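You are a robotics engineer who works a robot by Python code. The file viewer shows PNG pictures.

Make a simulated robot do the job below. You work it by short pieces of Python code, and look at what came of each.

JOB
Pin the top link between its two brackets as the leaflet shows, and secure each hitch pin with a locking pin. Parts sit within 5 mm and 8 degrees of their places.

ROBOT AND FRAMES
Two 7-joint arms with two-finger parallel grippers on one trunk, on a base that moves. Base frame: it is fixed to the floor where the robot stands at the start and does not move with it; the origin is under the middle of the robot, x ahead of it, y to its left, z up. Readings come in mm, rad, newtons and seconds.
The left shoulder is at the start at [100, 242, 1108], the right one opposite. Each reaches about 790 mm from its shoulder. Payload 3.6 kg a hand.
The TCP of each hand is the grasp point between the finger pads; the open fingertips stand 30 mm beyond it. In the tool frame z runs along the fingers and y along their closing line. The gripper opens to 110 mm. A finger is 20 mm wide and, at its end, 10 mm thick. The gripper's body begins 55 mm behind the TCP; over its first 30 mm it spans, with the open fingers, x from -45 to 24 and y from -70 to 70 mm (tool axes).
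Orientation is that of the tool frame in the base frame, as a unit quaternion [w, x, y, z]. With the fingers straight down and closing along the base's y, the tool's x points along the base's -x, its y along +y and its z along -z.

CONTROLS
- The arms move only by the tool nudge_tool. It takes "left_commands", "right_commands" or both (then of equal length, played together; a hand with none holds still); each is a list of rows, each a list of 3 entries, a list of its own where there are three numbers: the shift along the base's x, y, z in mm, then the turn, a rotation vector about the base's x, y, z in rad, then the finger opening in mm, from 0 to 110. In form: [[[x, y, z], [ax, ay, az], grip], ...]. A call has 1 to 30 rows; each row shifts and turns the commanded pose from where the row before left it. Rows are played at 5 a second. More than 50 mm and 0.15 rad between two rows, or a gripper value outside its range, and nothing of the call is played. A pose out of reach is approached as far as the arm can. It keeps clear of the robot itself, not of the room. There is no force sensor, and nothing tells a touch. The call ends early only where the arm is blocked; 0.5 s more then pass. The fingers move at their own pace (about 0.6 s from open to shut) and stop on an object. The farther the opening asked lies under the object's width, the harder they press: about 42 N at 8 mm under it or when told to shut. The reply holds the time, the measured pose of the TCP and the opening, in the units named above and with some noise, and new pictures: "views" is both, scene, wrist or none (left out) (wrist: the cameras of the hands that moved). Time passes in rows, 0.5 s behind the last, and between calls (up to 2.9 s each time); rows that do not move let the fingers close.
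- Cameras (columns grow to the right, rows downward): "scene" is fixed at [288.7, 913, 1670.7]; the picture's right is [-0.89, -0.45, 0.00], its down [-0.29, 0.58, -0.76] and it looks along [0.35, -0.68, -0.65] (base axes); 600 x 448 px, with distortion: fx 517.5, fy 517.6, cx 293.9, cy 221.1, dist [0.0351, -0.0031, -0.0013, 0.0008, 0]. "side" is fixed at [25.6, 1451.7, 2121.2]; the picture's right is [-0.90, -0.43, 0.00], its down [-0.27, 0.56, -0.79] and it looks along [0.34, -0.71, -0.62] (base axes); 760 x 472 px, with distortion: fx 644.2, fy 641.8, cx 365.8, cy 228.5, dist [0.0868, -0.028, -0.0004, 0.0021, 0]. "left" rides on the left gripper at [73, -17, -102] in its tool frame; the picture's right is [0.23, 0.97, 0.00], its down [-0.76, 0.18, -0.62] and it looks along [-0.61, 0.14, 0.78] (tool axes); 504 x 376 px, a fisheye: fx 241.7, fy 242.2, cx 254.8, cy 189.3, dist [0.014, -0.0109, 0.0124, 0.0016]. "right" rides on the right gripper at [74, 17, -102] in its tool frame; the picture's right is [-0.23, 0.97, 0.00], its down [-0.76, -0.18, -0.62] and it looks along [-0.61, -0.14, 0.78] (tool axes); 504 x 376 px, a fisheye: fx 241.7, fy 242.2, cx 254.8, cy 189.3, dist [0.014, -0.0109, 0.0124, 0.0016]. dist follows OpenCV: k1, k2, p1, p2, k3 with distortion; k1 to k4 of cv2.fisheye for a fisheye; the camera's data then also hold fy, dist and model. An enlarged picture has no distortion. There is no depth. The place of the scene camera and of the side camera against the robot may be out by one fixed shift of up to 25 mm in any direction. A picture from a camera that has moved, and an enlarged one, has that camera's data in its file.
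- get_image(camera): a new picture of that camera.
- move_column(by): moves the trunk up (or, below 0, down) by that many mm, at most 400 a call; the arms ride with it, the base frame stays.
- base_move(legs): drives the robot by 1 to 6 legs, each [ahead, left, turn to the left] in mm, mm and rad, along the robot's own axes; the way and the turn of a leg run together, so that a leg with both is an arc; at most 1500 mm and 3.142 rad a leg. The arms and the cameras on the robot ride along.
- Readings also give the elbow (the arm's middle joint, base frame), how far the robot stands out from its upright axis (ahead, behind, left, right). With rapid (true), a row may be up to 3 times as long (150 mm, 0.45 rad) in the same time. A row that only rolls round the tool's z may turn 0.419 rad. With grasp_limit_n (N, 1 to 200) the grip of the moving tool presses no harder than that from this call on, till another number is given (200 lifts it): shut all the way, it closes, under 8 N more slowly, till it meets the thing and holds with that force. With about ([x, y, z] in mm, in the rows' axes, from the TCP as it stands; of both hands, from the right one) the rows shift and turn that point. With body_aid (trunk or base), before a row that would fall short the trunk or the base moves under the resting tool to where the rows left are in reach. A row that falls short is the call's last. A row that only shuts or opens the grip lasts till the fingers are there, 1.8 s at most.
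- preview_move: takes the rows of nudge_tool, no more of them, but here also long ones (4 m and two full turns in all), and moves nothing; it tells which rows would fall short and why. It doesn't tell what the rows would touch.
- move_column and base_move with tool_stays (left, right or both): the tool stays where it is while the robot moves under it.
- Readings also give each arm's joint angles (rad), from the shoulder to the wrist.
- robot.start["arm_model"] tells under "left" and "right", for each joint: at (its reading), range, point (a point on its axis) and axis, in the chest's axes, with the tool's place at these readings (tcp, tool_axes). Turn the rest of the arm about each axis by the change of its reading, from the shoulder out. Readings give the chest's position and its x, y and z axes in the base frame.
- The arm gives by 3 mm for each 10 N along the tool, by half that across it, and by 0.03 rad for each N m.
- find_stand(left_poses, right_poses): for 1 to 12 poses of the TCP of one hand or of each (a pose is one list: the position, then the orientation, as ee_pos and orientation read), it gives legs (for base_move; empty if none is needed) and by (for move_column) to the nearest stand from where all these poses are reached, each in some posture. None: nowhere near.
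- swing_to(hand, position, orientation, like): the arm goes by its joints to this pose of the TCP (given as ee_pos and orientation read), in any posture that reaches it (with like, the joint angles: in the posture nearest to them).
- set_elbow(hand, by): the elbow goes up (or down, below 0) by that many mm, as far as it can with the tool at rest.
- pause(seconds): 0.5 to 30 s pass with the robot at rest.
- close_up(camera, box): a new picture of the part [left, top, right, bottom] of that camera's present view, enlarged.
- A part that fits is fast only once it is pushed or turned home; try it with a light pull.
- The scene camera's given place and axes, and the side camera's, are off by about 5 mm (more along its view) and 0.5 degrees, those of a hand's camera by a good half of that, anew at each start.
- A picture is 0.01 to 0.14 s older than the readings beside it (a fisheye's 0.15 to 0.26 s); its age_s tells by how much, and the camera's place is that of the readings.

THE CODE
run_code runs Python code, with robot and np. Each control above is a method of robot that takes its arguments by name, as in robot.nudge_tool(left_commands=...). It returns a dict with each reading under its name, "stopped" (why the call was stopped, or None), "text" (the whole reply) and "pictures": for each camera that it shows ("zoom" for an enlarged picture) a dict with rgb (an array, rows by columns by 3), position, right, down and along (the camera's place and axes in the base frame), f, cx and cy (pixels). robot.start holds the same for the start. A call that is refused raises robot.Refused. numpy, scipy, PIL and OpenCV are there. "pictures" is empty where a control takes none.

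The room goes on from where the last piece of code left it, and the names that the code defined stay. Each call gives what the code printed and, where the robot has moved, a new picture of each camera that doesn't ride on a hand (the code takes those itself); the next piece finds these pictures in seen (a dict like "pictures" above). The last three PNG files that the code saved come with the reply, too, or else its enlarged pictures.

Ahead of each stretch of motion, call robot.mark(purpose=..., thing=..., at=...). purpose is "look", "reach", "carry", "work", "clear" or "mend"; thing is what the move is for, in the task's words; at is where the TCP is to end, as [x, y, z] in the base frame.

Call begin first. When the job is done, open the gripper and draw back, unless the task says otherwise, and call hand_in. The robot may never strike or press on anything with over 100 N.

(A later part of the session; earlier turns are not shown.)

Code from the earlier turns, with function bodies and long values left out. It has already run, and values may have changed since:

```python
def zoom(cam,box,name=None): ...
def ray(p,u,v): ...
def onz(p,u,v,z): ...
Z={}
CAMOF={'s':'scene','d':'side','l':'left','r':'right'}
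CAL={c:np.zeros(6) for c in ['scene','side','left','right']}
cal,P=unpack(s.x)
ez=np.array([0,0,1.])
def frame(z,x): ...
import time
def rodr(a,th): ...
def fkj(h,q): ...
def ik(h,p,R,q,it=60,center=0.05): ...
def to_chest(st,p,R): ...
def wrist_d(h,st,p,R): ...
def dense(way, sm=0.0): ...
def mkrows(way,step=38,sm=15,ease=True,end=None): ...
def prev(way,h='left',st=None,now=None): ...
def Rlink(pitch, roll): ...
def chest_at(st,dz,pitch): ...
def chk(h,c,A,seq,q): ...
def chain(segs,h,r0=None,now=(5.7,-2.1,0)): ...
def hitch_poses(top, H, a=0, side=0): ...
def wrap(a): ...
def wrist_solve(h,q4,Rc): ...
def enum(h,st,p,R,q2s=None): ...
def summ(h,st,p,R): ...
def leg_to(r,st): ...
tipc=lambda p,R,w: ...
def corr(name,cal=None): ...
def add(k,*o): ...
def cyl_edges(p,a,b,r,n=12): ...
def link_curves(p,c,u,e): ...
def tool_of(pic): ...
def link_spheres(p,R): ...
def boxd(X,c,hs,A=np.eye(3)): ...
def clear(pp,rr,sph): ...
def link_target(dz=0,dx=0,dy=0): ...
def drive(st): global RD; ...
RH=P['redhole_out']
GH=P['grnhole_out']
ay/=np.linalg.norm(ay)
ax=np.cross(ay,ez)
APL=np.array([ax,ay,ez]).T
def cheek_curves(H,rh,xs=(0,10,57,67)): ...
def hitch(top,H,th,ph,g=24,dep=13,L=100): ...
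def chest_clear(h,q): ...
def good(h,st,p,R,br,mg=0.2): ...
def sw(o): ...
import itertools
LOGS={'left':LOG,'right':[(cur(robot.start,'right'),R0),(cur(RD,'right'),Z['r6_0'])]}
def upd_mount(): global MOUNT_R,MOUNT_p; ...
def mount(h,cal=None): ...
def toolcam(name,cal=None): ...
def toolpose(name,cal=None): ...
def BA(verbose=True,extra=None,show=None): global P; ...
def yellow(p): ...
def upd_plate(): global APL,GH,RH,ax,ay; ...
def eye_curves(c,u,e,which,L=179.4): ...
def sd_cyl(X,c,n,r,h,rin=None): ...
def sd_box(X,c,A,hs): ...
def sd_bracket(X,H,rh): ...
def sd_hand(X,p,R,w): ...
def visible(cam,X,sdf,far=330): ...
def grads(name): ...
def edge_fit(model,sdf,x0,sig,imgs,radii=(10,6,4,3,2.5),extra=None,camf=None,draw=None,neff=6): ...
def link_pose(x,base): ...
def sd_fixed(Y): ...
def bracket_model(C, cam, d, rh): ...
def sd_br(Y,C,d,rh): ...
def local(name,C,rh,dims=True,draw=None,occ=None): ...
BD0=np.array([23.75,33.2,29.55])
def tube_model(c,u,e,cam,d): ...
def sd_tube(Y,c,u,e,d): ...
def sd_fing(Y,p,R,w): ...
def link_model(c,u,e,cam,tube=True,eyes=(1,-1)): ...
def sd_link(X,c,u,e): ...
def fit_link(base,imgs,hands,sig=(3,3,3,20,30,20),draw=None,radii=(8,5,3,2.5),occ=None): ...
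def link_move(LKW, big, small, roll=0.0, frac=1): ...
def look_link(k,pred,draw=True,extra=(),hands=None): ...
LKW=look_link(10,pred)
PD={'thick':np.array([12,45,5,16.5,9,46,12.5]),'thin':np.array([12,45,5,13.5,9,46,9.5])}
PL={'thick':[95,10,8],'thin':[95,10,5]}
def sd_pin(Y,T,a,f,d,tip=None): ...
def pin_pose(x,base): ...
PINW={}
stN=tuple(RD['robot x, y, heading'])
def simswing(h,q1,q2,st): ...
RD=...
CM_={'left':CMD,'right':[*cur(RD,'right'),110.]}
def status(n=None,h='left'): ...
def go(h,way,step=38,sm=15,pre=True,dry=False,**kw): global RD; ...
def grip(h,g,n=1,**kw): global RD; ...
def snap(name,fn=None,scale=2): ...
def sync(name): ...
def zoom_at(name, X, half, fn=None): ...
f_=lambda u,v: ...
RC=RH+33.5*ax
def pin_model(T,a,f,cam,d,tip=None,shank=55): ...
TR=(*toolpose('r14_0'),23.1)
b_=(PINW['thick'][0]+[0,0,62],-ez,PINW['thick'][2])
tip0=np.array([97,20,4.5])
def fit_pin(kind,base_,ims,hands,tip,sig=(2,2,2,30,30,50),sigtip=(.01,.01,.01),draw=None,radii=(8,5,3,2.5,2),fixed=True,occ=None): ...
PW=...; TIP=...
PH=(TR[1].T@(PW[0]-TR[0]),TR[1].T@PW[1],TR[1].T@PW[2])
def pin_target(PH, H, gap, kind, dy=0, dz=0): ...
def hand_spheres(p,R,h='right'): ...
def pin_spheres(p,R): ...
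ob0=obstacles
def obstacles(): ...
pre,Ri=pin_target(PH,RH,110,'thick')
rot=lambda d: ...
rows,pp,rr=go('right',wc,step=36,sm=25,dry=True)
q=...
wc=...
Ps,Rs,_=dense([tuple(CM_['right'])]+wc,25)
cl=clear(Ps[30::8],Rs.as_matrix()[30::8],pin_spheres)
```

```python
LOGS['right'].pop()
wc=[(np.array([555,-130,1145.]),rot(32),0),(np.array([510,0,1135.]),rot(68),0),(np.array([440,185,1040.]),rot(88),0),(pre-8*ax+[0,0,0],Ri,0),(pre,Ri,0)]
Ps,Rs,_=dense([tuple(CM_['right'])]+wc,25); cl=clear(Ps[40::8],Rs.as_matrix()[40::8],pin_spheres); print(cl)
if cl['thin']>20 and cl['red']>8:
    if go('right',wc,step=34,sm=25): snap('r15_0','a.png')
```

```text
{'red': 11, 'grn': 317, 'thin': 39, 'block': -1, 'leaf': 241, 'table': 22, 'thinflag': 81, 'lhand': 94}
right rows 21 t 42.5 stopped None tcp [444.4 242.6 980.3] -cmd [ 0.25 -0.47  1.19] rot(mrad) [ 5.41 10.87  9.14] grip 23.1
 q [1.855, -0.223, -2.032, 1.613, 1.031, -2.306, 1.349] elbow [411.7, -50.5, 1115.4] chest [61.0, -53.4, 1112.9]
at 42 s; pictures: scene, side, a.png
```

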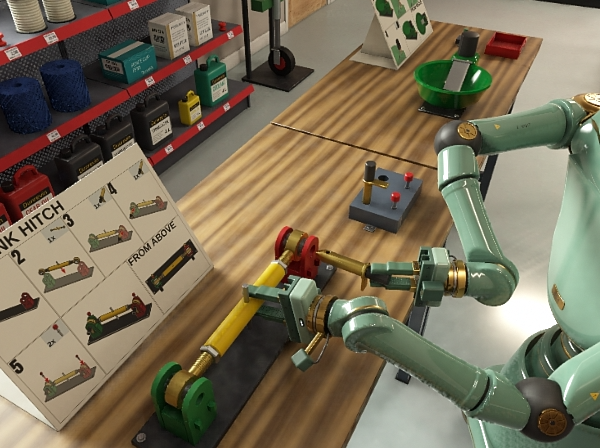

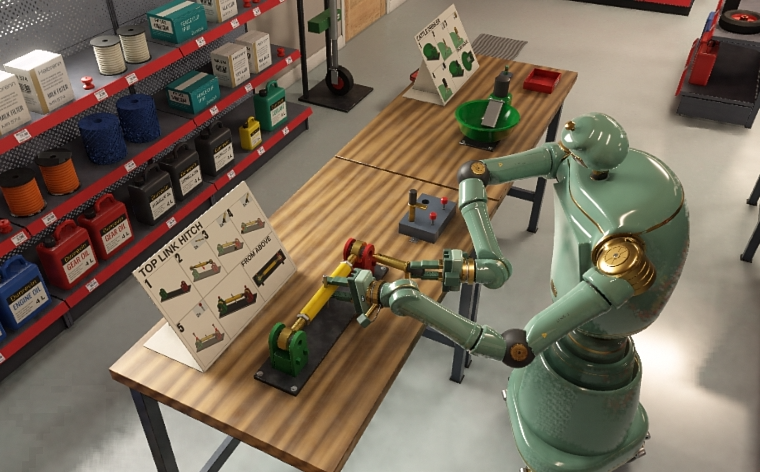

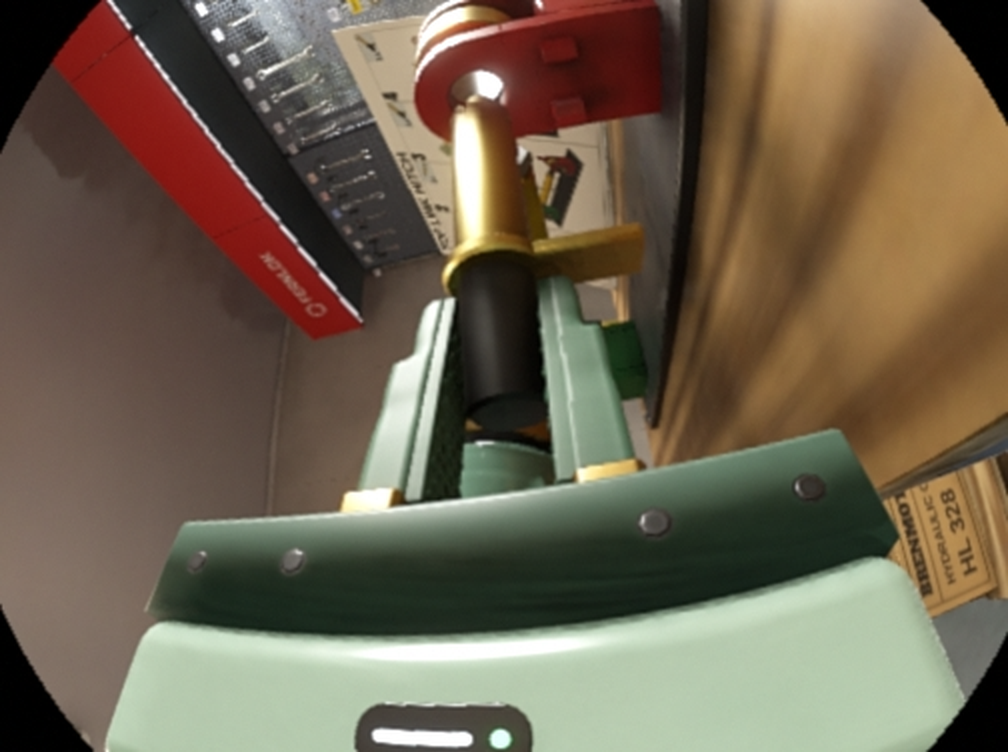

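```python
def register(name,C,rh,occ,draw=None,sig=(1.5,1.5,1.5,2.5,2.5,2.5),more=()):
    stop=name.split('_')[0]
    def camf(n,x):
        cal=dict(CAL); cal[stop]=x; return corr(n,cal)
    x,sd=edge_fit(lambda x,cam,n:bracket_model(C,cam,BD0,rh),lambda Y,x,n:np.minimum(sd_br(Y,C,BD0,rh),occ(Y)),np.zeros(6),sig,[name]+list(more),camf=camf,radii=(10,6,4,3,2),draw=draw and {name:draw})
    CAL[stop]=x; print('nuisance',stop,x,sd)
def pin_report(PW,H,kind):
    T,a,f=PW; col=T+(PD[kind][1]+PD[kind][2])*a; tip=col+PL[kind][0]*a
    print('collar',APL.T@(col-H),'tip',APL.T@(tip-H),'flag roll(mrad)',round(1e3*(f@ay)))
Z['r15_b']=zoom('right',[195,0,340,145]); Z['r15_p']=zoom('right',[195,30,335,220]); Z['s15_p']=zoom('scene',[268,218,398,305]); Z['d15_p']=zoom('side',[335,228,435,290])
snap('l15_0'); TL=(*toolpose('l15_0'),33.4); TR=(*toolpose('r15_0'),23.1)
PW=(TR[0]+TR[1]@PH[0],TR[1]@PH[1],TR[1]@PH[2]); pin_report(PW,RH,'thick')
LKW=link_move(LKW,[0.6,-0.6,0.1],[-0.2,-0.8,1.4])[2]
register('r15_b',RC,13.4,lambda Y:np.minimum(sd_pin(Y,*PW,PD['thick'],PL['thick'])-1.5,sd_link(Y,*LKW)),draw='a.png')
TR=(*toolpose('r15_0'),23.1); PW=(TR[0]+TR[1]@PH[0],TR[1]@PH[1],TR[1]@PH[2]); pin_report(PW,RH,'thick')
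PW,_=fit_pin('thick',PW,['r15_p','s15_p','d15_p'],{'right':TR,'left':TL},PL['thick'],sig=(1.5,1.5,1.5,15,15,15),draw={'s15_p':'b.png','r15_p':'c.png'}); pin_report(PW,RH,'thick')
```

```text
collar [-109.02    1.42    2.3 ] tip [-10.73   2.28   1.17] flag roll(mrad) 6
{'r15_b': (162, 0.3)}
nuisance r15 [-0.07 -1.26 -0.35  1.3   1.12 -0.98] [0.71 0.54 0.57 2.15 2.13 1.85]
collar [-108.92    0.04    1.98] tip [-10.63   0.8    0.74] flag roll(mrad) 7
{'r15_p': (235, 0.75), 's15_p': (282, 0.49), 'd15_p': (240, 0.74)}
x [ 0.48  0.23 -1.07 -0.5  -6.14 -6.6   0.   -0.    0.  ] sd [0.07 0.12 0.11 7.03 2.18 2.69 0.01 0.01 0.01]
collar [-108.43    0.1     1.06] tip [-10.14   0.22   0.43] flag roll(mrad) 7
at 42 s; pictures: a.png, c.png, b.png
```

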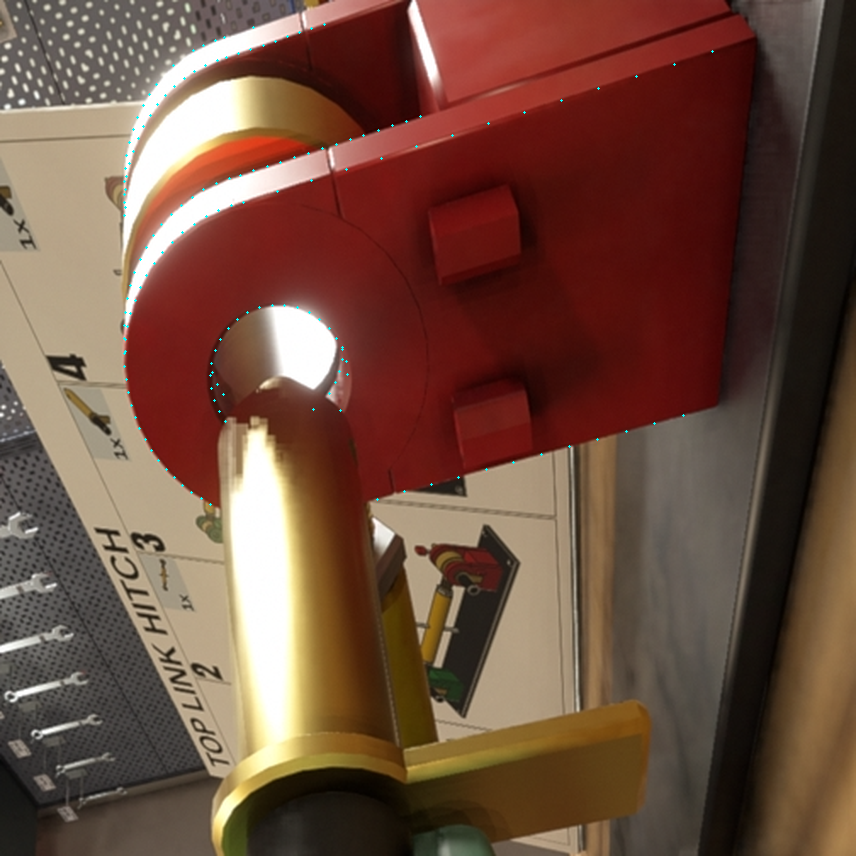

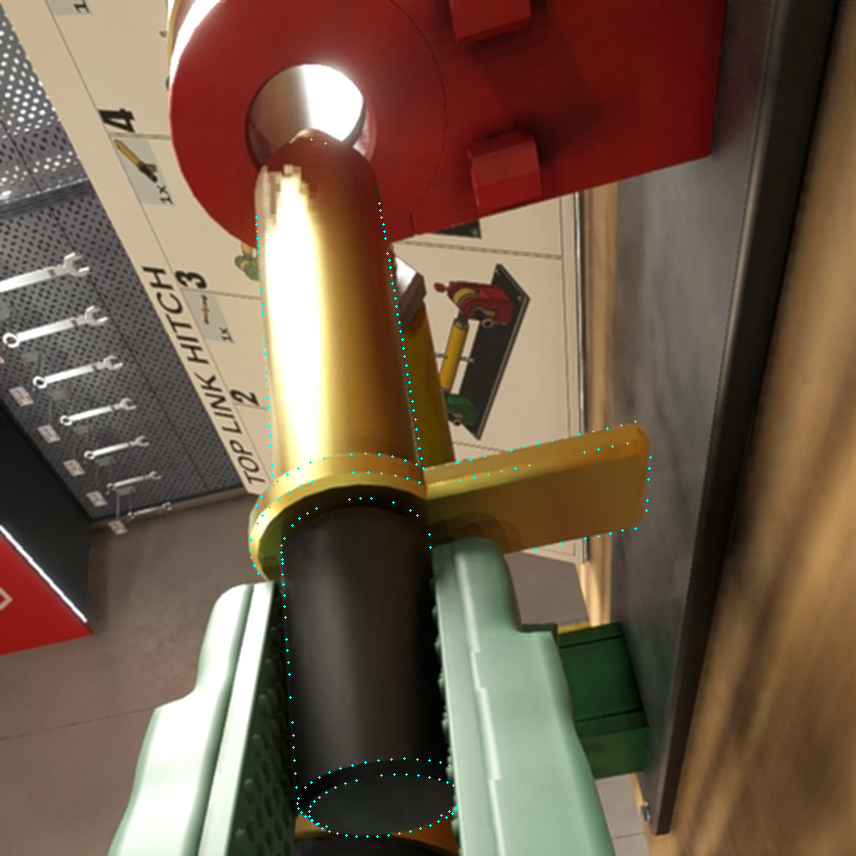

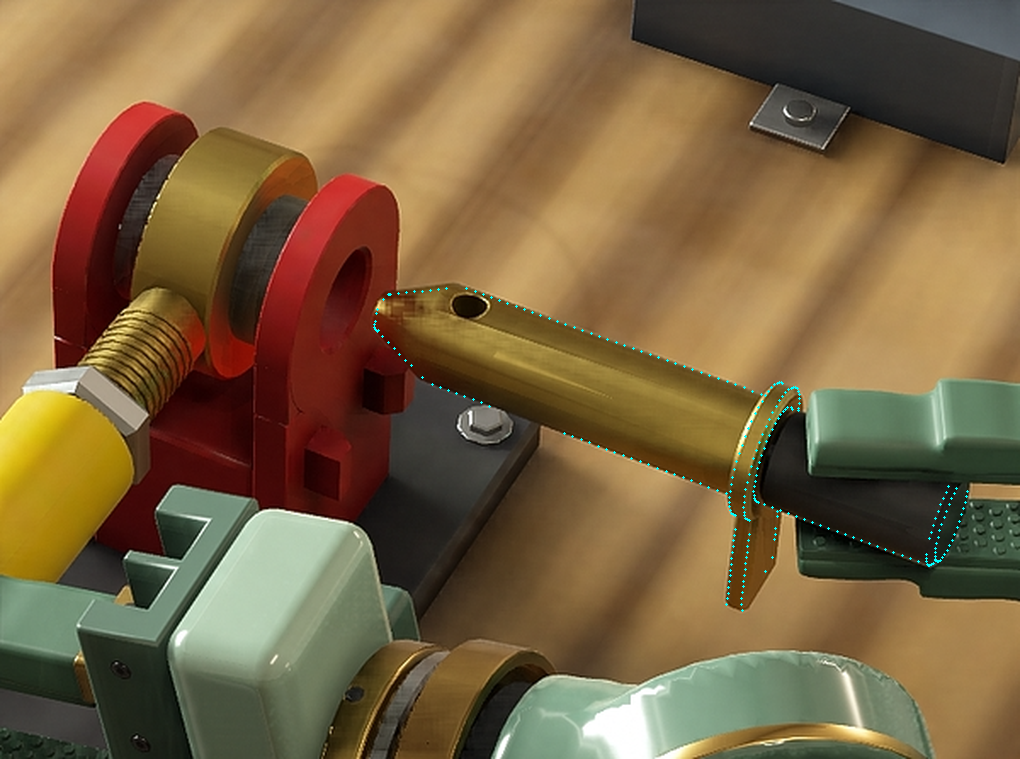

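```python
Z['s15_g']=zoom('scene',[135,345,235,440]); Z['d15_g']=zoom('side',[255,303,335,383])
LKW=fit_link(LKW,['s15_p','d15_p','s15_g','d15_g','r15_b'],{'left':TL,'right':TR},sig=(1,1.5,1.5,10,10,10),draw={'r15_b':'a.png','s15_p':'b.png'},occ=lambda Y:sd_pin(Y,*PW,PD['thick'],PL['thick']),radii=(6,4,3,2))
T,a,f=PW; col=T+(PD['thick'][1]+PD['thick'][2])*a
for u,v in[(469,305),(450,300),(488,309)]:
    X=onz(corr('s15_p'),(u+.5)/1.7-.5,(v+.5)/1.7-.5,(col+78*a)[2]+12.1); print((X-col)@a,(X-col)@ay)
for u,v in[(430,207),(441,285),(455,396),(521,247),(512,186)]:
    o,d=ray(corr('r15_b'),u/1.7,v/1.7); print([APL.T@(o+d*((xx-(o-RH)@ax)/(d@ax))-RH) for xx in(0,-10)])
```

```text
{'s15_p': (102, 0.64), 'd15_p': (98, 0.63), 's15_g': (125, 0.75), 'd15_g': (166, 0.51), 'r15_b': (79, 0.71)}
big [ 0.99 -0.78 -0.28] small [ 0.22 -0.75  0.18] e [-1000.    -2.   -10.] sd [0.11 0.12 0.17 0.88 4.85 0.62]
75.82658080484806 -0.4724320832616619
80.61933356337101 0.14726212924697837
71.19831200329736 -1.4059633084572158
[array([  0.  , -20.77, -33.01]), array([-10.  , -25.28, -32.23])]
[array([ -0.  ,  -8.36, -33.26]), array([-10.  , -13.47, -32.46])]
[array([  0.  ,  12.14, -33.34]), array([-10.  ,   6.03, -32.54])]
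[array([  0.  , -10.59, -48.17]), array([-10.  , -15.59, -46.65])]
[array([  0.  , -20.13, -47.24]), array([-10.  , -24.67, -45.76])]
at 42 s; pictures: b.png, a.png
```

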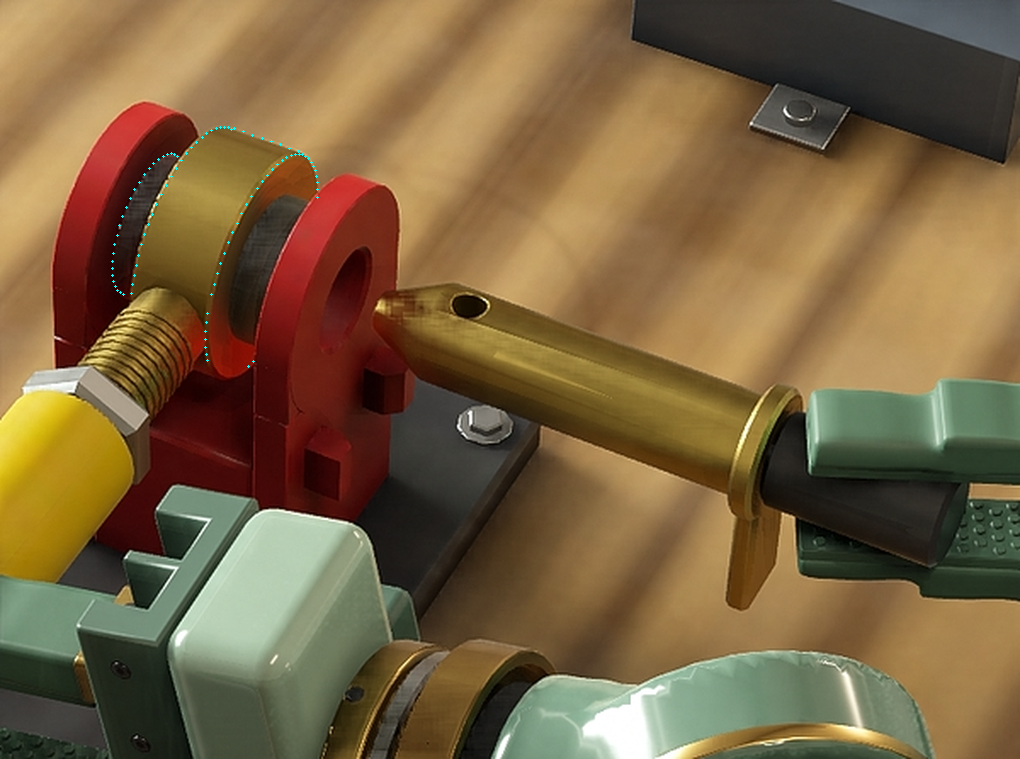

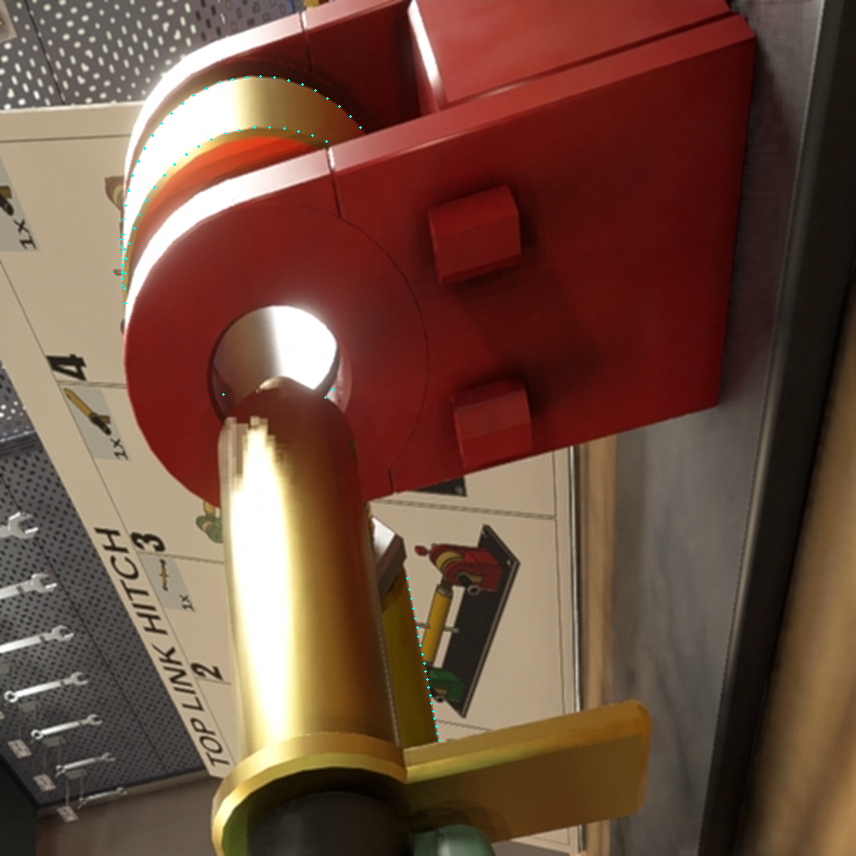

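```python
def pin_move(h,PW,H,gap,kind,dy=0,dz=0):
    T,a,f=PW; f=f-a*(f@a); f/=np.linalg.norm(f); dR=np.array([ax,-ez,np.cross(ax,-ez)]).T@np.array([a,f,np.cross(a,f)])
    Tw=H-ax*(gap+PD[kind][1]+PD[kind][2])+dy*ay+dz*ez; C=CM_[h]; return Tw+dR@(C[0]-T),dR@C[1],(Tw,ax.copy(),-ez)
def go2(ways,steps,sm=15,pre=True,**kw):
    global RD
    out={h:mkrows([tuple(CM_[h])]+[(np.array(p,float),R,g) for p,R,g in w],steps[h],sm) for h,w in ways.items()}
    n=max(len(o[0]) for o in out.values()); assert n<=30,n
    cm={h+'_commands':o[0]+[[[0,0,0],[0,0,0],o[0][-1][2]]]*(n-len(o[0])) for h,o in out.items()}
    if pre:
        tx=robot.preview_move(**cm)['text']
        if 'every row' not in tx: print('NOT MOVED:',tx); return None
    RD=robot.nudge_tool(**cm,**kw)
    for h,o in out.items(): CM_[h][:]=[o[1][-1],o[2][-1],o[0][-1][2]]; status(n,h)
    return RD
robot.mark(purpose='work',thing='thick hitch pin',at=[float(a) for a in pin_move('right',PW,RH,0,'thick')[0]])
pa,Ra,_=pin_move('right',PW,RH,100,'thick'); pb,Rb,pred=pin_move('right',PW,RH,50,'thick')
CL=CM_['left']
go2({'right':[(pa,Ra,0),(pb,Rb,0)],'left':[(CL[0]+0.7*ay+0.2*ez,CL[1],0)]},{'right':11,'left':5},sm=0)
def look_pin(k,h,pred,H,C,rh,kind,boxes,reg=True):
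    c=h[0]; o='left' if h=='right' else 'right'
    snap(f'{c}{k}_0'); snap(f'{o[0]}{k}_0'); Z[f'{c}{k}_b']=zoom(h,boxes[0]); Z[f's{k}_p']=zoom('scene',boxes[1]); Z[f'd{k}_p']=zoom('side',boxes[2])
    Th=(*toolpose(f'{c}{k}_0'),RD[h+'_grip_width'])
    if reg: register(f'{c}{k}_b',C,rh,lambda Y:np.minimum(np.minimum(sd_pin(Y,*pred,PD[kind],PL[kind])-1.5,sd_link(Y,*LKW)),sd_fing(Y,*Th)-2))
    Hs={h:(*toolpose(f'{c}{k}_0'),RD[h+'_grip_width']),o:(*toolpose(f'{o[0]}{k}_0'),RD[o+'_grip_width'])}
    PW,_=fit_pin(kind,pred,[f'{c}{k}_b',f's{k}_p',f'd{k}_p'],Hs,PL[kind],sig=(3,1.5,1.5,15,15,15),draw={f's{k}_p':'a.png',f'{c}{k}_b':'b.png'},occ=lambda Y:sd_link(Y,*LKW)); pin_report(PW,H,kind); return PW
PW=look_pin(16,'right',pred,RH,RC,13.4,'thick',[[185,10,365,215],[262,215,382,300],[335,228,425,288]])
```

```text
right rows 7 t 44.8 stopped None tcp [504.4 242.7 979.1] -cmd [1.84 1.51 1.28] rot(mrad) [ 2.66 -2.03  9.11] grip 23.1
 q [1.894, -0.154, -2.096, 1.541, 0.873, -2.061, 1.223] elbow [428.2, -62.0, 1122.1] chest [62.0, -52.4, 1110.9]
left rows 7 t 44.8 stopped None tcp [614.5 405.7 983.8] -cmd [-2.3  -0.46 -2.52] rot(mrad) [3.93 2.6  1.59] grip 33.4
 q [1.122, 0.36, -0.531, 1.279, -2.562, 0.688, 1.307] elbow [151.9, 364.6, 941.0] chest [62.0, -52.4, 1110.9]
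{'r16_b': (157, 0.49)}
nuisance r16 [-0.23 -1.96 -1.   -0.06  0.97 -1.18] [0.65 0.54 0.52 2.21 2.22 1.98]
{'r16_b': (206, 0.51), 's16_p': (169, 0.48), 'd16_p': (138, 0.61)}
x [  0.42   0.61  -1.01  -7.87 -11.13  -5.9    0.    -0.     0.  ] sd [0.08 0.13 0.11 7.72 2.87 3.83 0.01 0.01 0.01]
collar [-49.58   0.47  -0.73] tip [48.71 -0.11  0.36] flag roll(mrad) -8
at 45 s; pictures: scene, side, b.png, a.png
```

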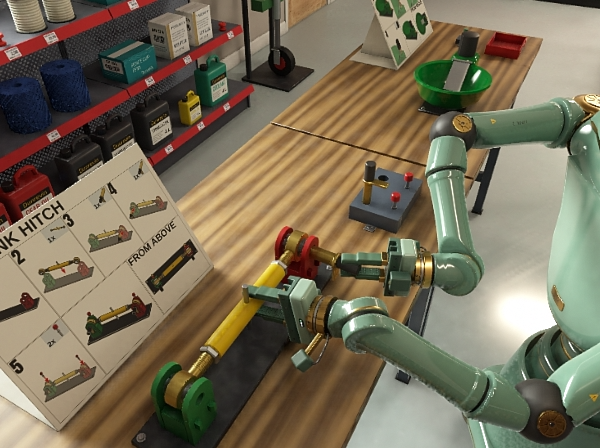

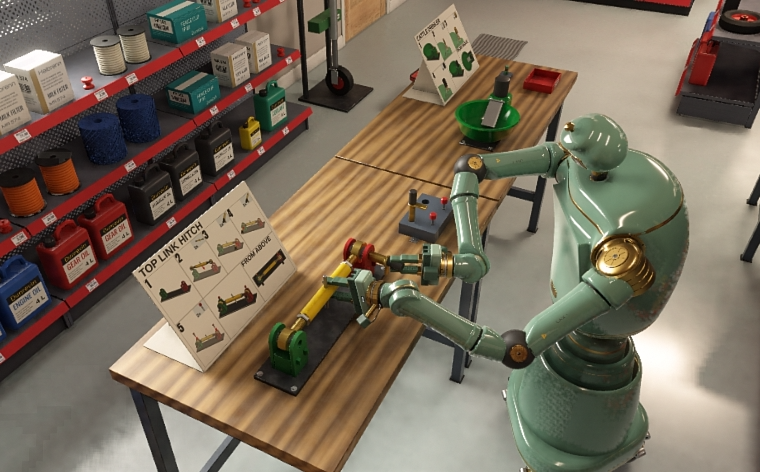

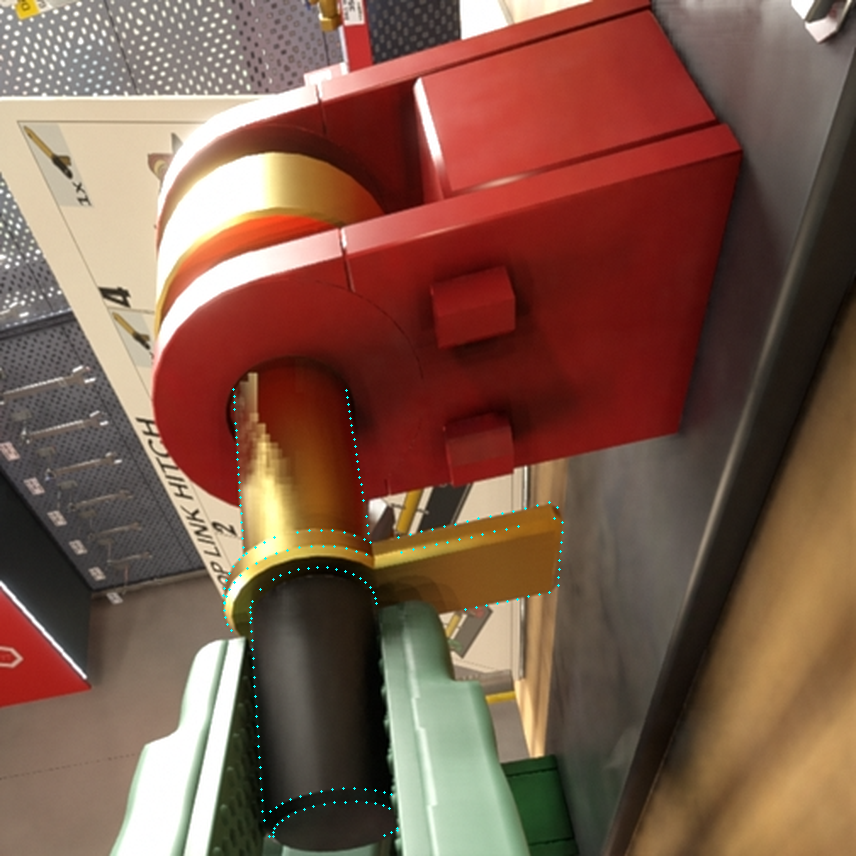

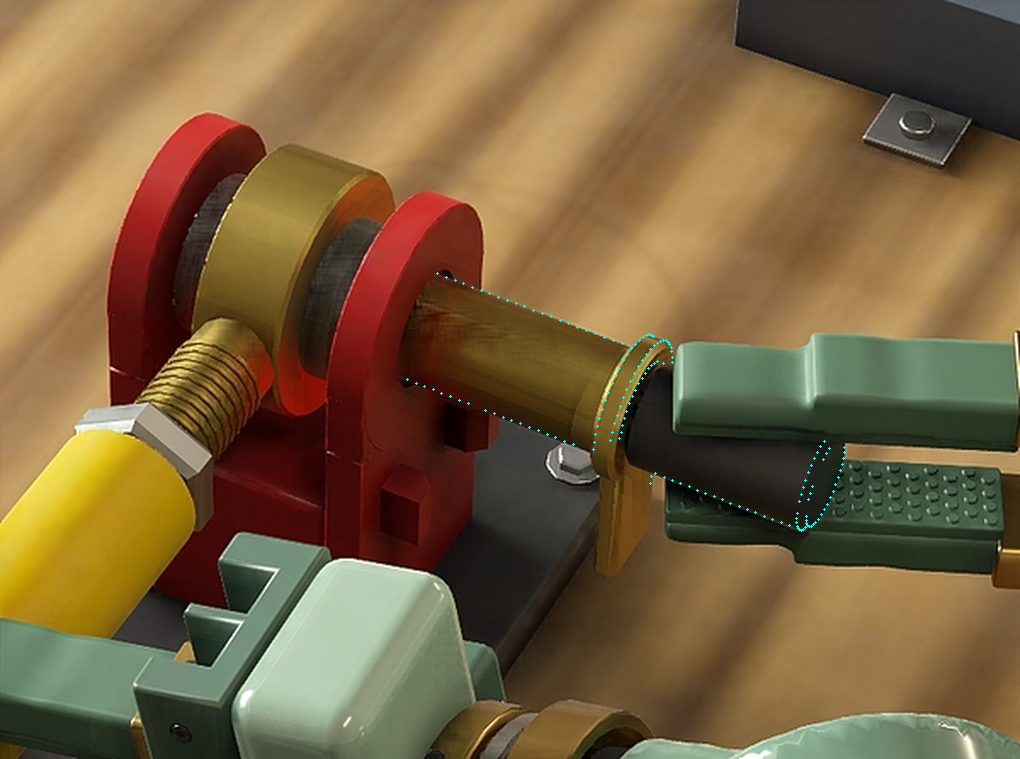

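```python
C=CM_['right']
go('right',[(C[0]+ax*(49.6+1.5)-0.2*ay+0.4*ez,C[1],0)],step=11)
pred=(RH-ax*(PD['thick'][1]+PD['thick'][2]),ax.copy(),-ez)
PW=look_pin(17,'right',pred,RH,RC,13.4,'thick',[[175,40,400,225],[255,210,365,295],[330,222,415,285]])
```

```text
right rows 7 t 46.5 stopped None tcp [554. 240. 980.] -cmd [0.37 0.59 1.78] rot(mrad) [-0.48  3.47 11.43] grip 23.1
 q [1.922, -0.117, -2.164, 1.45, 0.777, -1.841, 1.154] elbow [431.0, -77.7, 1132.3] chest [60.1, -52.5, 1113.1]
{'r17_b': (135, 0.51)}
nuisance r17 [-0.4  -2.53 -0.15 -0.17  0.51 -0.46] [0.58 0.59 0.49 2.18 2.22 2.16]
{'r17_b': (163, 0.75), 's17_p': (172, 0.48), 'd17_p': (119, 0.7)}
x [ -0.73   0.35  -0.34  -3.35 -12.51  10.04   0.    -0.     0.  ] sd [0.09 0.15 0.13 9.13 3.29 3.38 0.01 0.01 0.01]
collar [-0.74  0.6  -0.03] tip [97.55  1.59  1.19] flag roll(mrad) -3
at 47 s; pictures: scene, side, b.png, a.png
```

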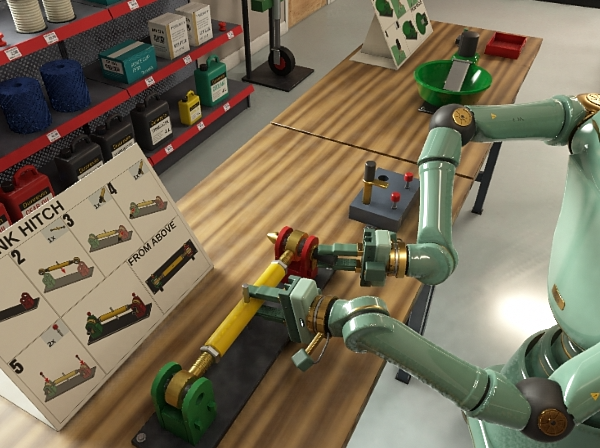

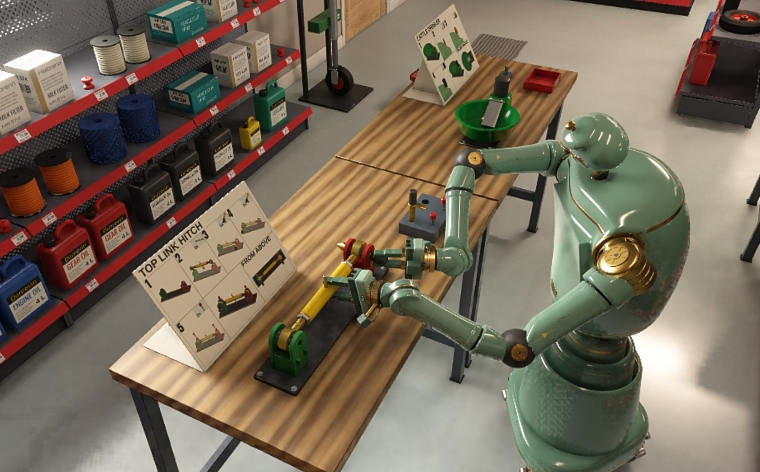

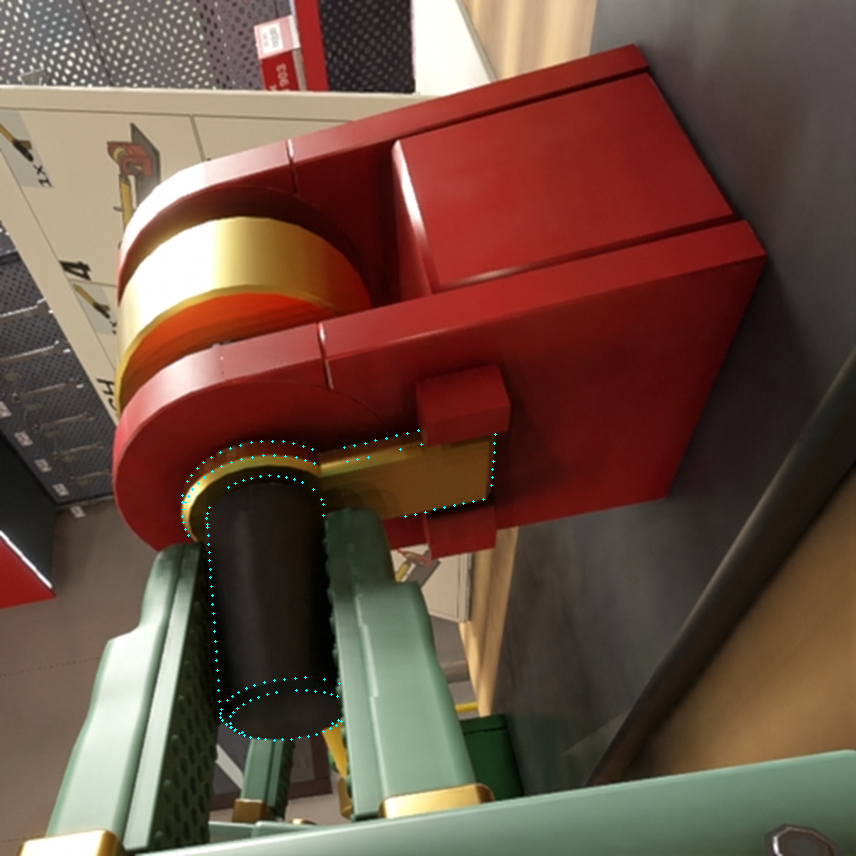

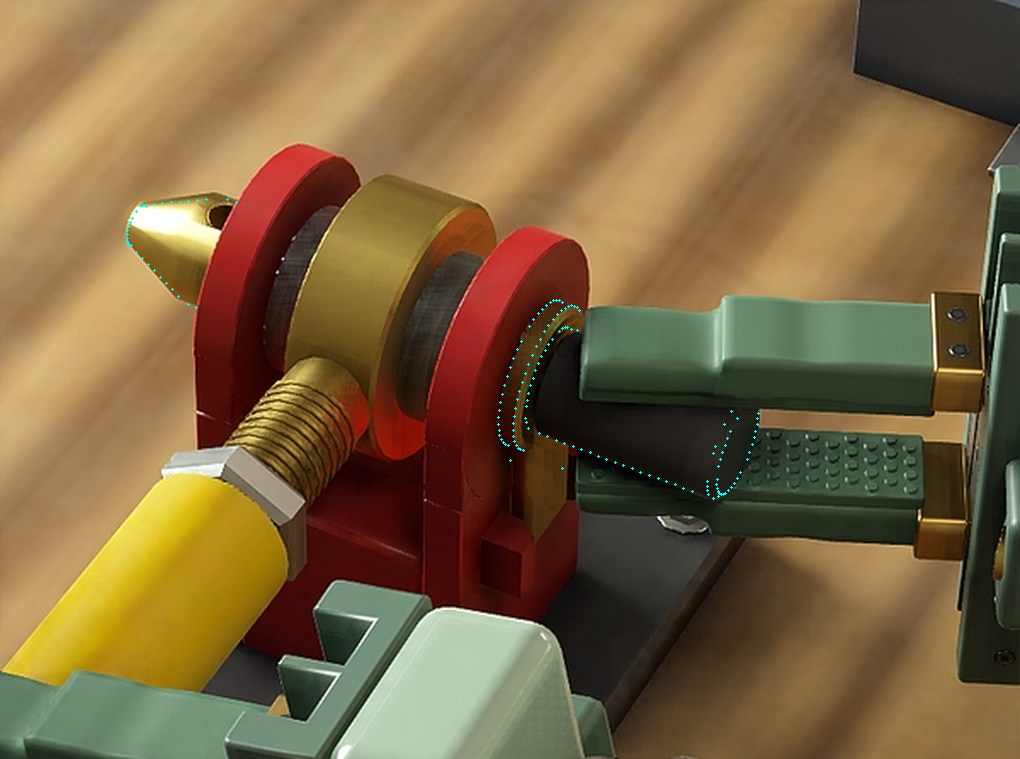

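```python
def hold_pose(s,psi,beta,side,dep=16,dz=0):
    psi=np.radians(psi);beta=np.radians(beta); m=np.sin(psi)*ax-np.cos(psi)*ez; z=np.cos(beta)*m+np.sin(beta)*ay; R=frame(z,side*ay)
    return RC+s*ay+dz*ez-z*(30-dep),R
def lock_poses(K,H,r,tl,az=0,roll=0):
    tl=np.radians(tl); Rz=rodr(ez,np.radians(az)); R=Rz@frame(np.sin(tl)*ax-np.cos(tl)*ez,ax)
    return [(K+[0,0,16],R),(K+[0,0,80],R),(H+76*ax+(r+38+16+40)*ez,R),(H+76*ax+(r+38+16)*ez,R)]
def score(h,st,ps,br,j5=None):
    ns=[]
    for p,R in ps:
        if wrist_d(h,st,p,R)[0]>583: return 0
        g=good(h,st,p,R,br,0.15)
        if j5: g=[x for x in g if j5[0]<x[1][4]<j5[1]]
        if not g: return 0
        ns.append(len(g))
    return min(ns)
t0=time.time(); out=[]
HG={g:hitch(PINW['thin'][0],GH,*g,g=22,dep=15) for g in[(0.01,0),(25,-90),(35,-90),(25,-45)]}
HO={k:hold_pose(*k) for k in[(140,80,0,-1),(140,80,15,-1),(140,60,15,-1),(140,30,15,-1),(140,30,20,1),(210,70,25,-1),(210,40,20,-1)]}
for bx,by,yw in itertools.product([20,70,120],[30,90,150],[-0.2,0,0.2]):
    st=(bx,by,yw)
    a={g:score('left',st,[v[k] for k in('pre','inn','pick','lift')],1,(-2.8,1.5)) for g,v in HG.items()}
    if max(a.values())==0: continue
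    b={k:score('right',st,[v],-1) for k,v in HO.items()}
    if max(b.values())==0: continue
    c={tl:(score('left',st,lock_poses(P['knobA'],GH,9.5,tl),1),score('left',st,lock_poses(P['knobB'],RH,12.5,tl),1),score('right',st,lock_poses(P['knobB'],RH,12.5,tl),-1)) for tl in(0,15)}
    print(st,list(a.values()),list(b.values()),c)
print(time.time()-t0)
```

```text
(120, 90, 0.2) [0, 4, 6, 0] [0, 0, 0, 0, 3, 0, 0] {0: (0, 0, 3), 15: (0, 0, 0)}
20.57824206352234
at 47 s; pictures: none, as the robot has not moved
```

```python
t0=time.time()
HO={k:hold_pose(*k) for k in[(140,80,0,-1),(140,80,25,-1),(110,70,40,1),(140,60,25,-1),(140,30,25,-1),(120,30,35,1),(120,60,35,1),(120,0,35,1)]}
for st in [(20,90,0),(70,90,0),(70,150,0),(120,150,0),(120,90,0.2),(120,150,0.2),(70,90,0.2),(150,120,0.3),(120,200,0),(70,200,-0.2)]:
    print(st)
    print('  L',{g:[(round(wrist_d('left',st,*v[k])[0]),len([x for x in good('left',st,*v[k],1,0.15) if x[1][4]<1.5])) for k in('lift','pre','inn')] for g,v in HG.items()})
    print('  R',{k:(round(wrist_d('right',st,*v)[0]),len(good('right',st,*v,-1,0.15))) for k,v in HO.items()})
print(time.time()-t0)
```

```text
(20, 90, 0)
  L {(0.01, 0): [(608, 0), (345, 11), (402, 6)], (25, -90): [(559, 7), (427, 12), (478, 9)], (35, -90): [(541, 8), (461, 12), (513, 9)], (25, -45): [(623, 0), (390, 11), (446, 10)]}
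  R {(140, 80, 0, -1): (635, 0), (140, 80, 25, -1): (573, 0), (110, 70, 40, 1): (533, 1), (140, 60, 25, -1): (578, 0), (140, 30, 25, -1): (621, 0), (120, 30, 35, 1): (589, 0), (120, 60, 35, 1): (549, 0), (120, 0, 35, 1): (652, 0)}
(70, 90, 0)
  L {(0.01, 0): [(571, 0), (326, 8), (372, 6)], (25, -90): [(518, 7), (409, 12), (451, 10)], (35, -90): [(499, 8), (442, 11), (485, 9)], (25, -45): [(581, 6), (370, 11), (416, 11)]}
  R {(140, 80, 0, -1): (611, 0), (140, 80, 25, -1): (545, 0), (110, 70, 40, 1): (500, 2), (140, 60, 25, -1): (549, 0), (140, 30, 25, -1): (588, 0), (120, 30, 35, 1): (554, 0), (120, 60, 35, 1): (517, 0), (120, 0, 35, 1): (614, 0)}
(70, 150, 0)
  L {(0.01, 0): [(610, 0), (276, 5), (329, 6)], (25, -90): [(551, 6), (356, 11), (404, 10)], (35, -90): [(530, 8), (389, 12), (437, 11)], (25, -45): [(614, 0), (315, 9), (368, 11)]}
  R {(140, 80, 0, -1): (559, 0), (140, 80, 25, -1): (496, 0), (110, 70, 40, 1): (456, 4), (140, 60, 25, -1): (501, 1), (140, 30, 25, -1): (543, 0), (120, 30, 35, 1): (512, 0), (120, 60, 35, 1): (471, 4), (120, 0, 35, 1): (576, 0)}
(120, 150, 0)
  L {(0.01, 0): [(577, 0), (261, 7), (300, 5)], (25, -90): [(514, 6), (342, 9), (377, 11)], (35, -90): [(491, 8), (374, 9), (411, 11)], (25, -45): [(576, 0), (300, 8), (339, 11)]}
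  R {(140, 80, 0, -1): (537, 0), (140, 80, 25, -1): (469, 0), (110, 70, 40, 1): (423, 4), (140, 60, 25, -1): (472, 0), (140, 30, 25, -1): (510, 1), (120, 30, 35, 1): (476, 5), (120, 60, 35, 1): (439, 4), (120, 0, 35, 1): (537, 0)}
(120, 90, 0.2)
  L {(0.01, 0): [(580, 0), (314, 9), (361, 6)], (25, -90): [(525, 4), (397, 11), (440, 9)], (35, -90): [(505, 6), (430, 11), (474, 8)], (25, -45): [(589, 0), (358, 11), (405, 10)]}
  R {(140, 80, 0, -1): (554, 0), (140, 80, 25, -1): (480, 1), (110, 70, 40, 1): (425, 4), (140, 60, 25, -1): (481, 3), (140, 30, 25, -1): (512, 5), (120, 30, 35, 1): (474, 6), (120, 60, 35, 1): (443, 5), (120, 0, 35, 1): (528, 1)}
(120, 150, 0.2)
  L {(0.01, 0): [(620, 0), (265, 4), (320, 5)], (25, -90): [(560, 0), (344, 11), (393, 9)], (35, -90): [(538, 0), (377, 11), (427, 9)], (25, -45): [(622, 0), (303, 11), (358, 10)]}
  R {(140, 80, 0, -1): (498, 0), (140, 80, 25, -1): (427, 3), (110, 70, 40, 1): (377, 5), (140, 60, 25, -1): (428, 5), (140, 30, 25, -1): (463, 6), (120, 30, 35, 1): (427, 6), (120, 60, 35, 1): (393, 5), (120, 0, 35, 1): (487, 3)}
(70, 90, 0.2)
  L {(0.01, 0): [(617, 0), (334, 5), (393, 6)], (25, -90): [(566, 0), (415, 10), (468, 9)], (35, -90): [(548, 5), (449, 10), (502, 9)], (25, -45): [(630, 0), (378, 11), (435, 7)]}
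  R {(140, 80, 0, -1): (571, 0), (140, 80, 25, -1): (502, 2), (110, 70, 40, 1): (453, 4), (140, 60, 25, -1): (505, 4), (140, 30, 25, -1): (541, 5), (120, 30, 35, 1): (505, 4), (120, 60, 35, 1): (470, 5), (120, 0, 35, 1): (564, 0)}
(150, 120, 0.3)
  L {(0.01, 0): [(598, 0), (285, 8), (335, 6)], (25, -90): [(541, 0), (366, 11), (411, 9)], (35, -90): [(519, 0), (399, 10), (445, 9)], (25, -45): [(603, 0), (326, 10), (376, 10)]}
  R {(140, 80, 0, -1): (497, 0), (140, 80, 25, -1): (421, 3), (110, 70, 40, 1): (362, 5), (140, 60, 25, -1): (419, 5), (140, 30, 25, -1): (447, 6), (120, 30, 35, 1): (407, 6), (120, 60, 35, 1): (379, 5), (120, 0, 35, 1): (460, 4)}
(120, 200, 0)
  L {(0.01, 0): [(614, 0), (221, 0), (265, 4)], (25, -90): [(548, 0), (297, 8), (338, 9)], (35, -90): [(523, 6), (329, 8), (371, 9)], (25, -45): [(608, 0), (253, 7), (300, 7)]}
  R {(140, 80, 0, -1): (492, 0), (140, 80, 25, -1): (428, 3), (110, 70, 40, 1): (386, 5), (140, 60, 25, -1): (431, 4), (140, 30, 25, -1): (472, 6), (120, 30, 35, 1): (441, 6), (120, 60, 35, 1): (401, 4), (120, 0, 35, 1): (507, 0)}
(70, 200, -0.2)
  L {(0.01, 0): [(599, 0), (240, 0), (283, 4)], (25, -90): [(534, 7), (319, 7), (358, 10)], (35, -90): [(510, 8), (351, 7), (391, 11)], (25, -45): [(595, 0), (276, 3), (320, 11)]}
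  R {(140, 80, 0, -1): (555, 0), (140, 80, 25, -1): (499, 0), (110, 70, 40, 1): (469, 3), (140, 60, 25, -1): (506, 0), (140, 30, 25, -1): (554, 0), (120, 30, 35, 1): (528, 0), (120, 60, 35, 1): (483, 2), (120, 0, 35, 1): (598, 0)}
7.166748523712158
at 47 s; pictures: none, as the robot has not moved
```

```python
t0=time.time()
HG={g:hitch(PINW['thin'][0],GH,*g,g=22,dep=15) for g in[(25,-90),(32,-90)]}
HO={k:hold_pose(*k) for k in[(125,35,35,1),(125,50,30,1)]}
for st in itertools.product([120,150],[80,120,150],[0,0.1,0.2]):
    a=[score('left',st,[v[k] for k in('pre','inn','pick','lift')],1,(-2.8,1.5)) for g,v in HG.items()]
    b=[score('right',st,[v],-1) for k,v in HO.items()]
    if max(a)==0 or max(b)==0: continue
    print(st,a,b,'lockA->green L',[score('left',st,lock_poses(P['knobA'],GH,9.5,tl),1) for tl in(0,10,20)],'lockB->red L',[score('left',st,lock_poses(P['knobB'],RH,12.5,tl),1) for tl in(0,10,20)],'R',[score('right',st,lock_poses(P['knobB'],RH,12.5,tl),-1) for tl in(0,10)])
print(time.time()-t0)
```

```text
(120, 80, 0.1) [7, 7] [4, 1] lockA->green L [0, 2, 2] lockB->red L [0, 0, 0] R [0, 0]
(120, 80, 0.2) [5, 6] [5, 4] lockA->green L [0, 0, 0] lockB->red L [0, 0, 0] R [0, 0]
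(120, 120, 0) [7, 7] [4, 1] lockA->green L [0, 1, 0] lockB->red L [0, 0, 0] R [0, 0]
(120, 120, 0.1) [6, 6] [5, 4] lockA->green L [0, 0, 0] lockB->red L [0, 0, 0] R [0, 4]
(120, 120, 0.2) [0, 4] [6, 5] lockA->green L [0, 0, 0] lockB->red L [0, 0, 0] R [3, 0]
(120, 150, 0) [6, 7] [5, 4] lockA->green L [0, 0, 0] lockB->red L [0, 0, 0] R [0, 3]
(120, 150, 0.1) [3, 5] [6, 5] lockA->green L [0, 0, 0] lockB->red L [0, 0, 0] R [3, 4]
(150, 80, 0.1) [7, 7] [4, 0] lockA->green L [2, 2, 0] lockB->red L [0, 0, 0] R [0, 0]
(150, 80, 0.2) [6, 6] [5, 4] lockA->green L [0, 0, 0] lockB->red L [0, 0, 0] R [0, 0]
(150, 120, 0) [7, 7] [4, 0] lockA->green L [0, 0, 0] lockB->red L [0, 0, 0] R [0, 0]
(150, 120, 0.1) [6, 6] [5, 4] lockA->green L [0, 0, 0] lockB->red L [0, 0, 0] R [2, 0]
(150, 120, 0.2) [3, 4] [6, 5] lockA->green L [0, 0, 0] lockB->red L [0, 0, 0] R [0, 0]
(150, 150, 0) [6, 7] [5, 4] lockA->green L [0, 0, 0] lockB->red L [0, 0, 0] R [2, 4]
(150, 150, 0.1) [3, 6] [5, 5] lockA->green L [0, 0, 0] lockB->red L [0, 0, 0] R [2, 0]
11.172890186309814
at 47 s; pictures: none, as the robot has not moved
```

```python
stG=(125,115,0.1); stN=tuple(RD['robot x, y, heading'])
for k in[(125,35,35,1),(140,35,25,-1),(145,45,25,-1),(145,30,30,-1)]:
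    v=hold_pose(*k); print(k,v[0],round(wrist_d('right',stG,*v)[0]),'cam',v[0]+v[1]@[74,17,-103])
    for x in good('right',stG,*v,-1,0.05): print('    ',x[0],x[1],x[3].round(),round(chest_clear('right',x[1])))
Hg=hitch(PINW['thin'][0],GH,30,-90,g=22,dep=15)
for k in('pick','lift','pre','inn'):
    print(k,Hg[k][0],round(wrist_d('left',stG,*Hg[k])[0]))
    for x in good('left',stG,*Hg[k],1,0.1)[::2]: print('    ',x[0],x[1],x[3].round(),round(chest_clear('left',x[1])))
```

```text
(125, 35, 35, 1) [625.46 362.15 989.73] 471 cam [ 566.72  365.5  1103.36]
     75 [ 1.63 -0.09 -1.38  1.54  1.18 -1.44 -2.72] [ 540.  -29. 1064.] 81
     90 [ 1.81 -0.07 -1.56  1.54  1.24 -1.27 -2.64] [ 545.  -33. 1113.] 79
     105 [ 1.98 -0.08 -1.74  1.54  1.29 -1.08 -2.57] [ 539.  -30. 1162.] 70
     120 [ 2.16 -0.13 -1.91  1.54  1.33 -0.88 -2.5 ] [ 524.  -19. 1207.] 54
     135 [ 2.32 -0.2  -2.08  1.54  1.36 -0.68 -2.43] [ 500.   -1. 1246.] 32
(140, 35, 25, -1) [625.29 379.27 990.73] 504 cam [ 572.36  270.26 1031.83]
     60 [ 1.52 -0.29 -1.2   1.36  1.16 -1.79  0.42] [ 512.   28. 1038.] 53
     75 [ 1.67 -0.25 -1.36  1.36  1.28 -1.65  0.49] [ 524.   18. 1078.] 58
     90 [ 1.83 -0.23 -1.53  1.36  1.38 -1.48  0.53] [ 528.   13. 1121.] 56
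     105 [ 2.   -0.23 -1.71  1.36  1.48 -1.3   0.56] [ 522.   14. 1163.] 48
     120 [ 2.15 -0.27 -1.87  1.36  1.57 -1.11  0.57] [ 507.   22. 1203.] 34
(145, 45, 25, -1) [623.75 384.32 989.31] 495 cam [ 564.44  275.51 1021.18]
     75 [ 1.63 -0.26 -1.4   1.41  1.08 -1.68  0.53] [ 520.   23. 1065.] 56
     90 [ 1.8  -0.25 -1.57  1.41  1.19 -1.55  0.61] [ 525.   19. 1110.] 54
     105 [ 1.97 -0.26 -1.73  1.41  1.28 -1.38  0.68] [ 520.   22. 1154.] 46
     120 [ 2.13 -0.3  -1.89  1.41  1.36 -1.21  0.73] [ 505.   31. 1196.] 31
(145, 30, 30, -1) [626.62 383.15 990.84] 505 cam [ 582.25  268.88 1027.54]
     60 [ 1.52 -0.25 -1.18  1.35  1.21 -1.67  0.35] [ 517.   18. 1039.] 58
     75 [ 1.68 -0.21 -1.35  1.35  1.32 -1.51  0.41] [ 529.    7. 1079.] 63
     90 [ 1.84 -0.19 -1.53  1.35  1.42 -1.34  0.45] [ 533.    2. 1121.] 62
     105 [ 2.   -0.2  -1.71  1.35  1.51 -1.15  0.47] [ 527.    3. 1164.] 54
     120 [ 2.15 -0.23 -1.89  1.35  1.61 -0.95  0.47] [ 512.   11. 1204.] 39
     135 [ 2.3  -0.29 -2.06  1.35  1.73 -0.75  0.45] [ 490.   26. 1238.] 20
pick [ 580.7   -15.74 1019.54] 490
     60 [ 1.6  -0.14 -1.09  1.44 -2.33  1.85  2.34] [ 501.  328. 1062.] 75
     90 [ 1.92 -0.04 -1.47  1.44 -1.75  1.39  2.52] [ 504.  355. 1148.] 78
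     120 [ 2.24 -0.07 -1.86  1.44 -1.13  1.    2.46] [ 479.  345. 1235.] 54
lift [ 580.7   -15.74 1074.54] 501
     45 [ 1.58 -0.27 -0.83  1.37 -2.66  2.21  2.12] [ 495.  291. 1063.] 58
     75 [ 1.85 -0.1  -1.2   1.37 -2.    1.71  2.41] [ 505.  338. 1136.] 73
     105 [ 2.16 -0.05 -1.59  1.37 -1.41  1.3   2.46] [ 486.  351. 1219.] 62
     135 [ 2.47 -0.12 -1.99  1.37 -0.75  1.01  2.26] [ 445.  328. 1291.] 30
pre [457.38 616.77 980.32] 387
     -15 [ 0.55  0.22  1.28  1.94 -2.65  2.67 -0.39] [286. 471. 828.] 89
     15 [ 0.15  0.38  1.08  1.94 -1.87  1.9   0.04] [172. 504. 828.] 87
     45 [-0.25  0.6   0.95  1.94 -1.33  1.37  0.06] [ 78. 552. 884.] 110
     75 [ 2.44  2.29 -2.21  1.94 -0.73  1.02 -0.22] [ 30. 602. 982.] 143
     105 [ 1.81  2.06 -2.    1.94 -0.03  0.96 -0.8 ] [  41.  639. 1094.] 165
     135 [ 0.85  1.99 -1.45  1.94  0.46  1.23 -1.37] [ 108.  656. 1192.] 170
inn [565.33 613.43 980.32] 426
     0 [ 0.49  0.34  0.88  1.77 -2.19  1.92  0.  ] [274. 499. 836.] 101
     30 [ 0.18  0.61  0.67  1.77 -1.62  1.38  0.16] [187. 561. 863.] 121
     60 [-0.12  0.94  0.54  1.77 -1.01  0.95  0.03] [133. 622. 938.] 151
     120 [ 0.64  1.74 -1.    1.77  0.5   0.95 -1.14] [ 166.  676. 1141.] 181
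     150 [-0.22  2.05 -0.52  1.77  0.84  1.37 -1.55] [ 245.  656. 1215.] 170
at 47 s; pictures: none, as the robot has not moved
```

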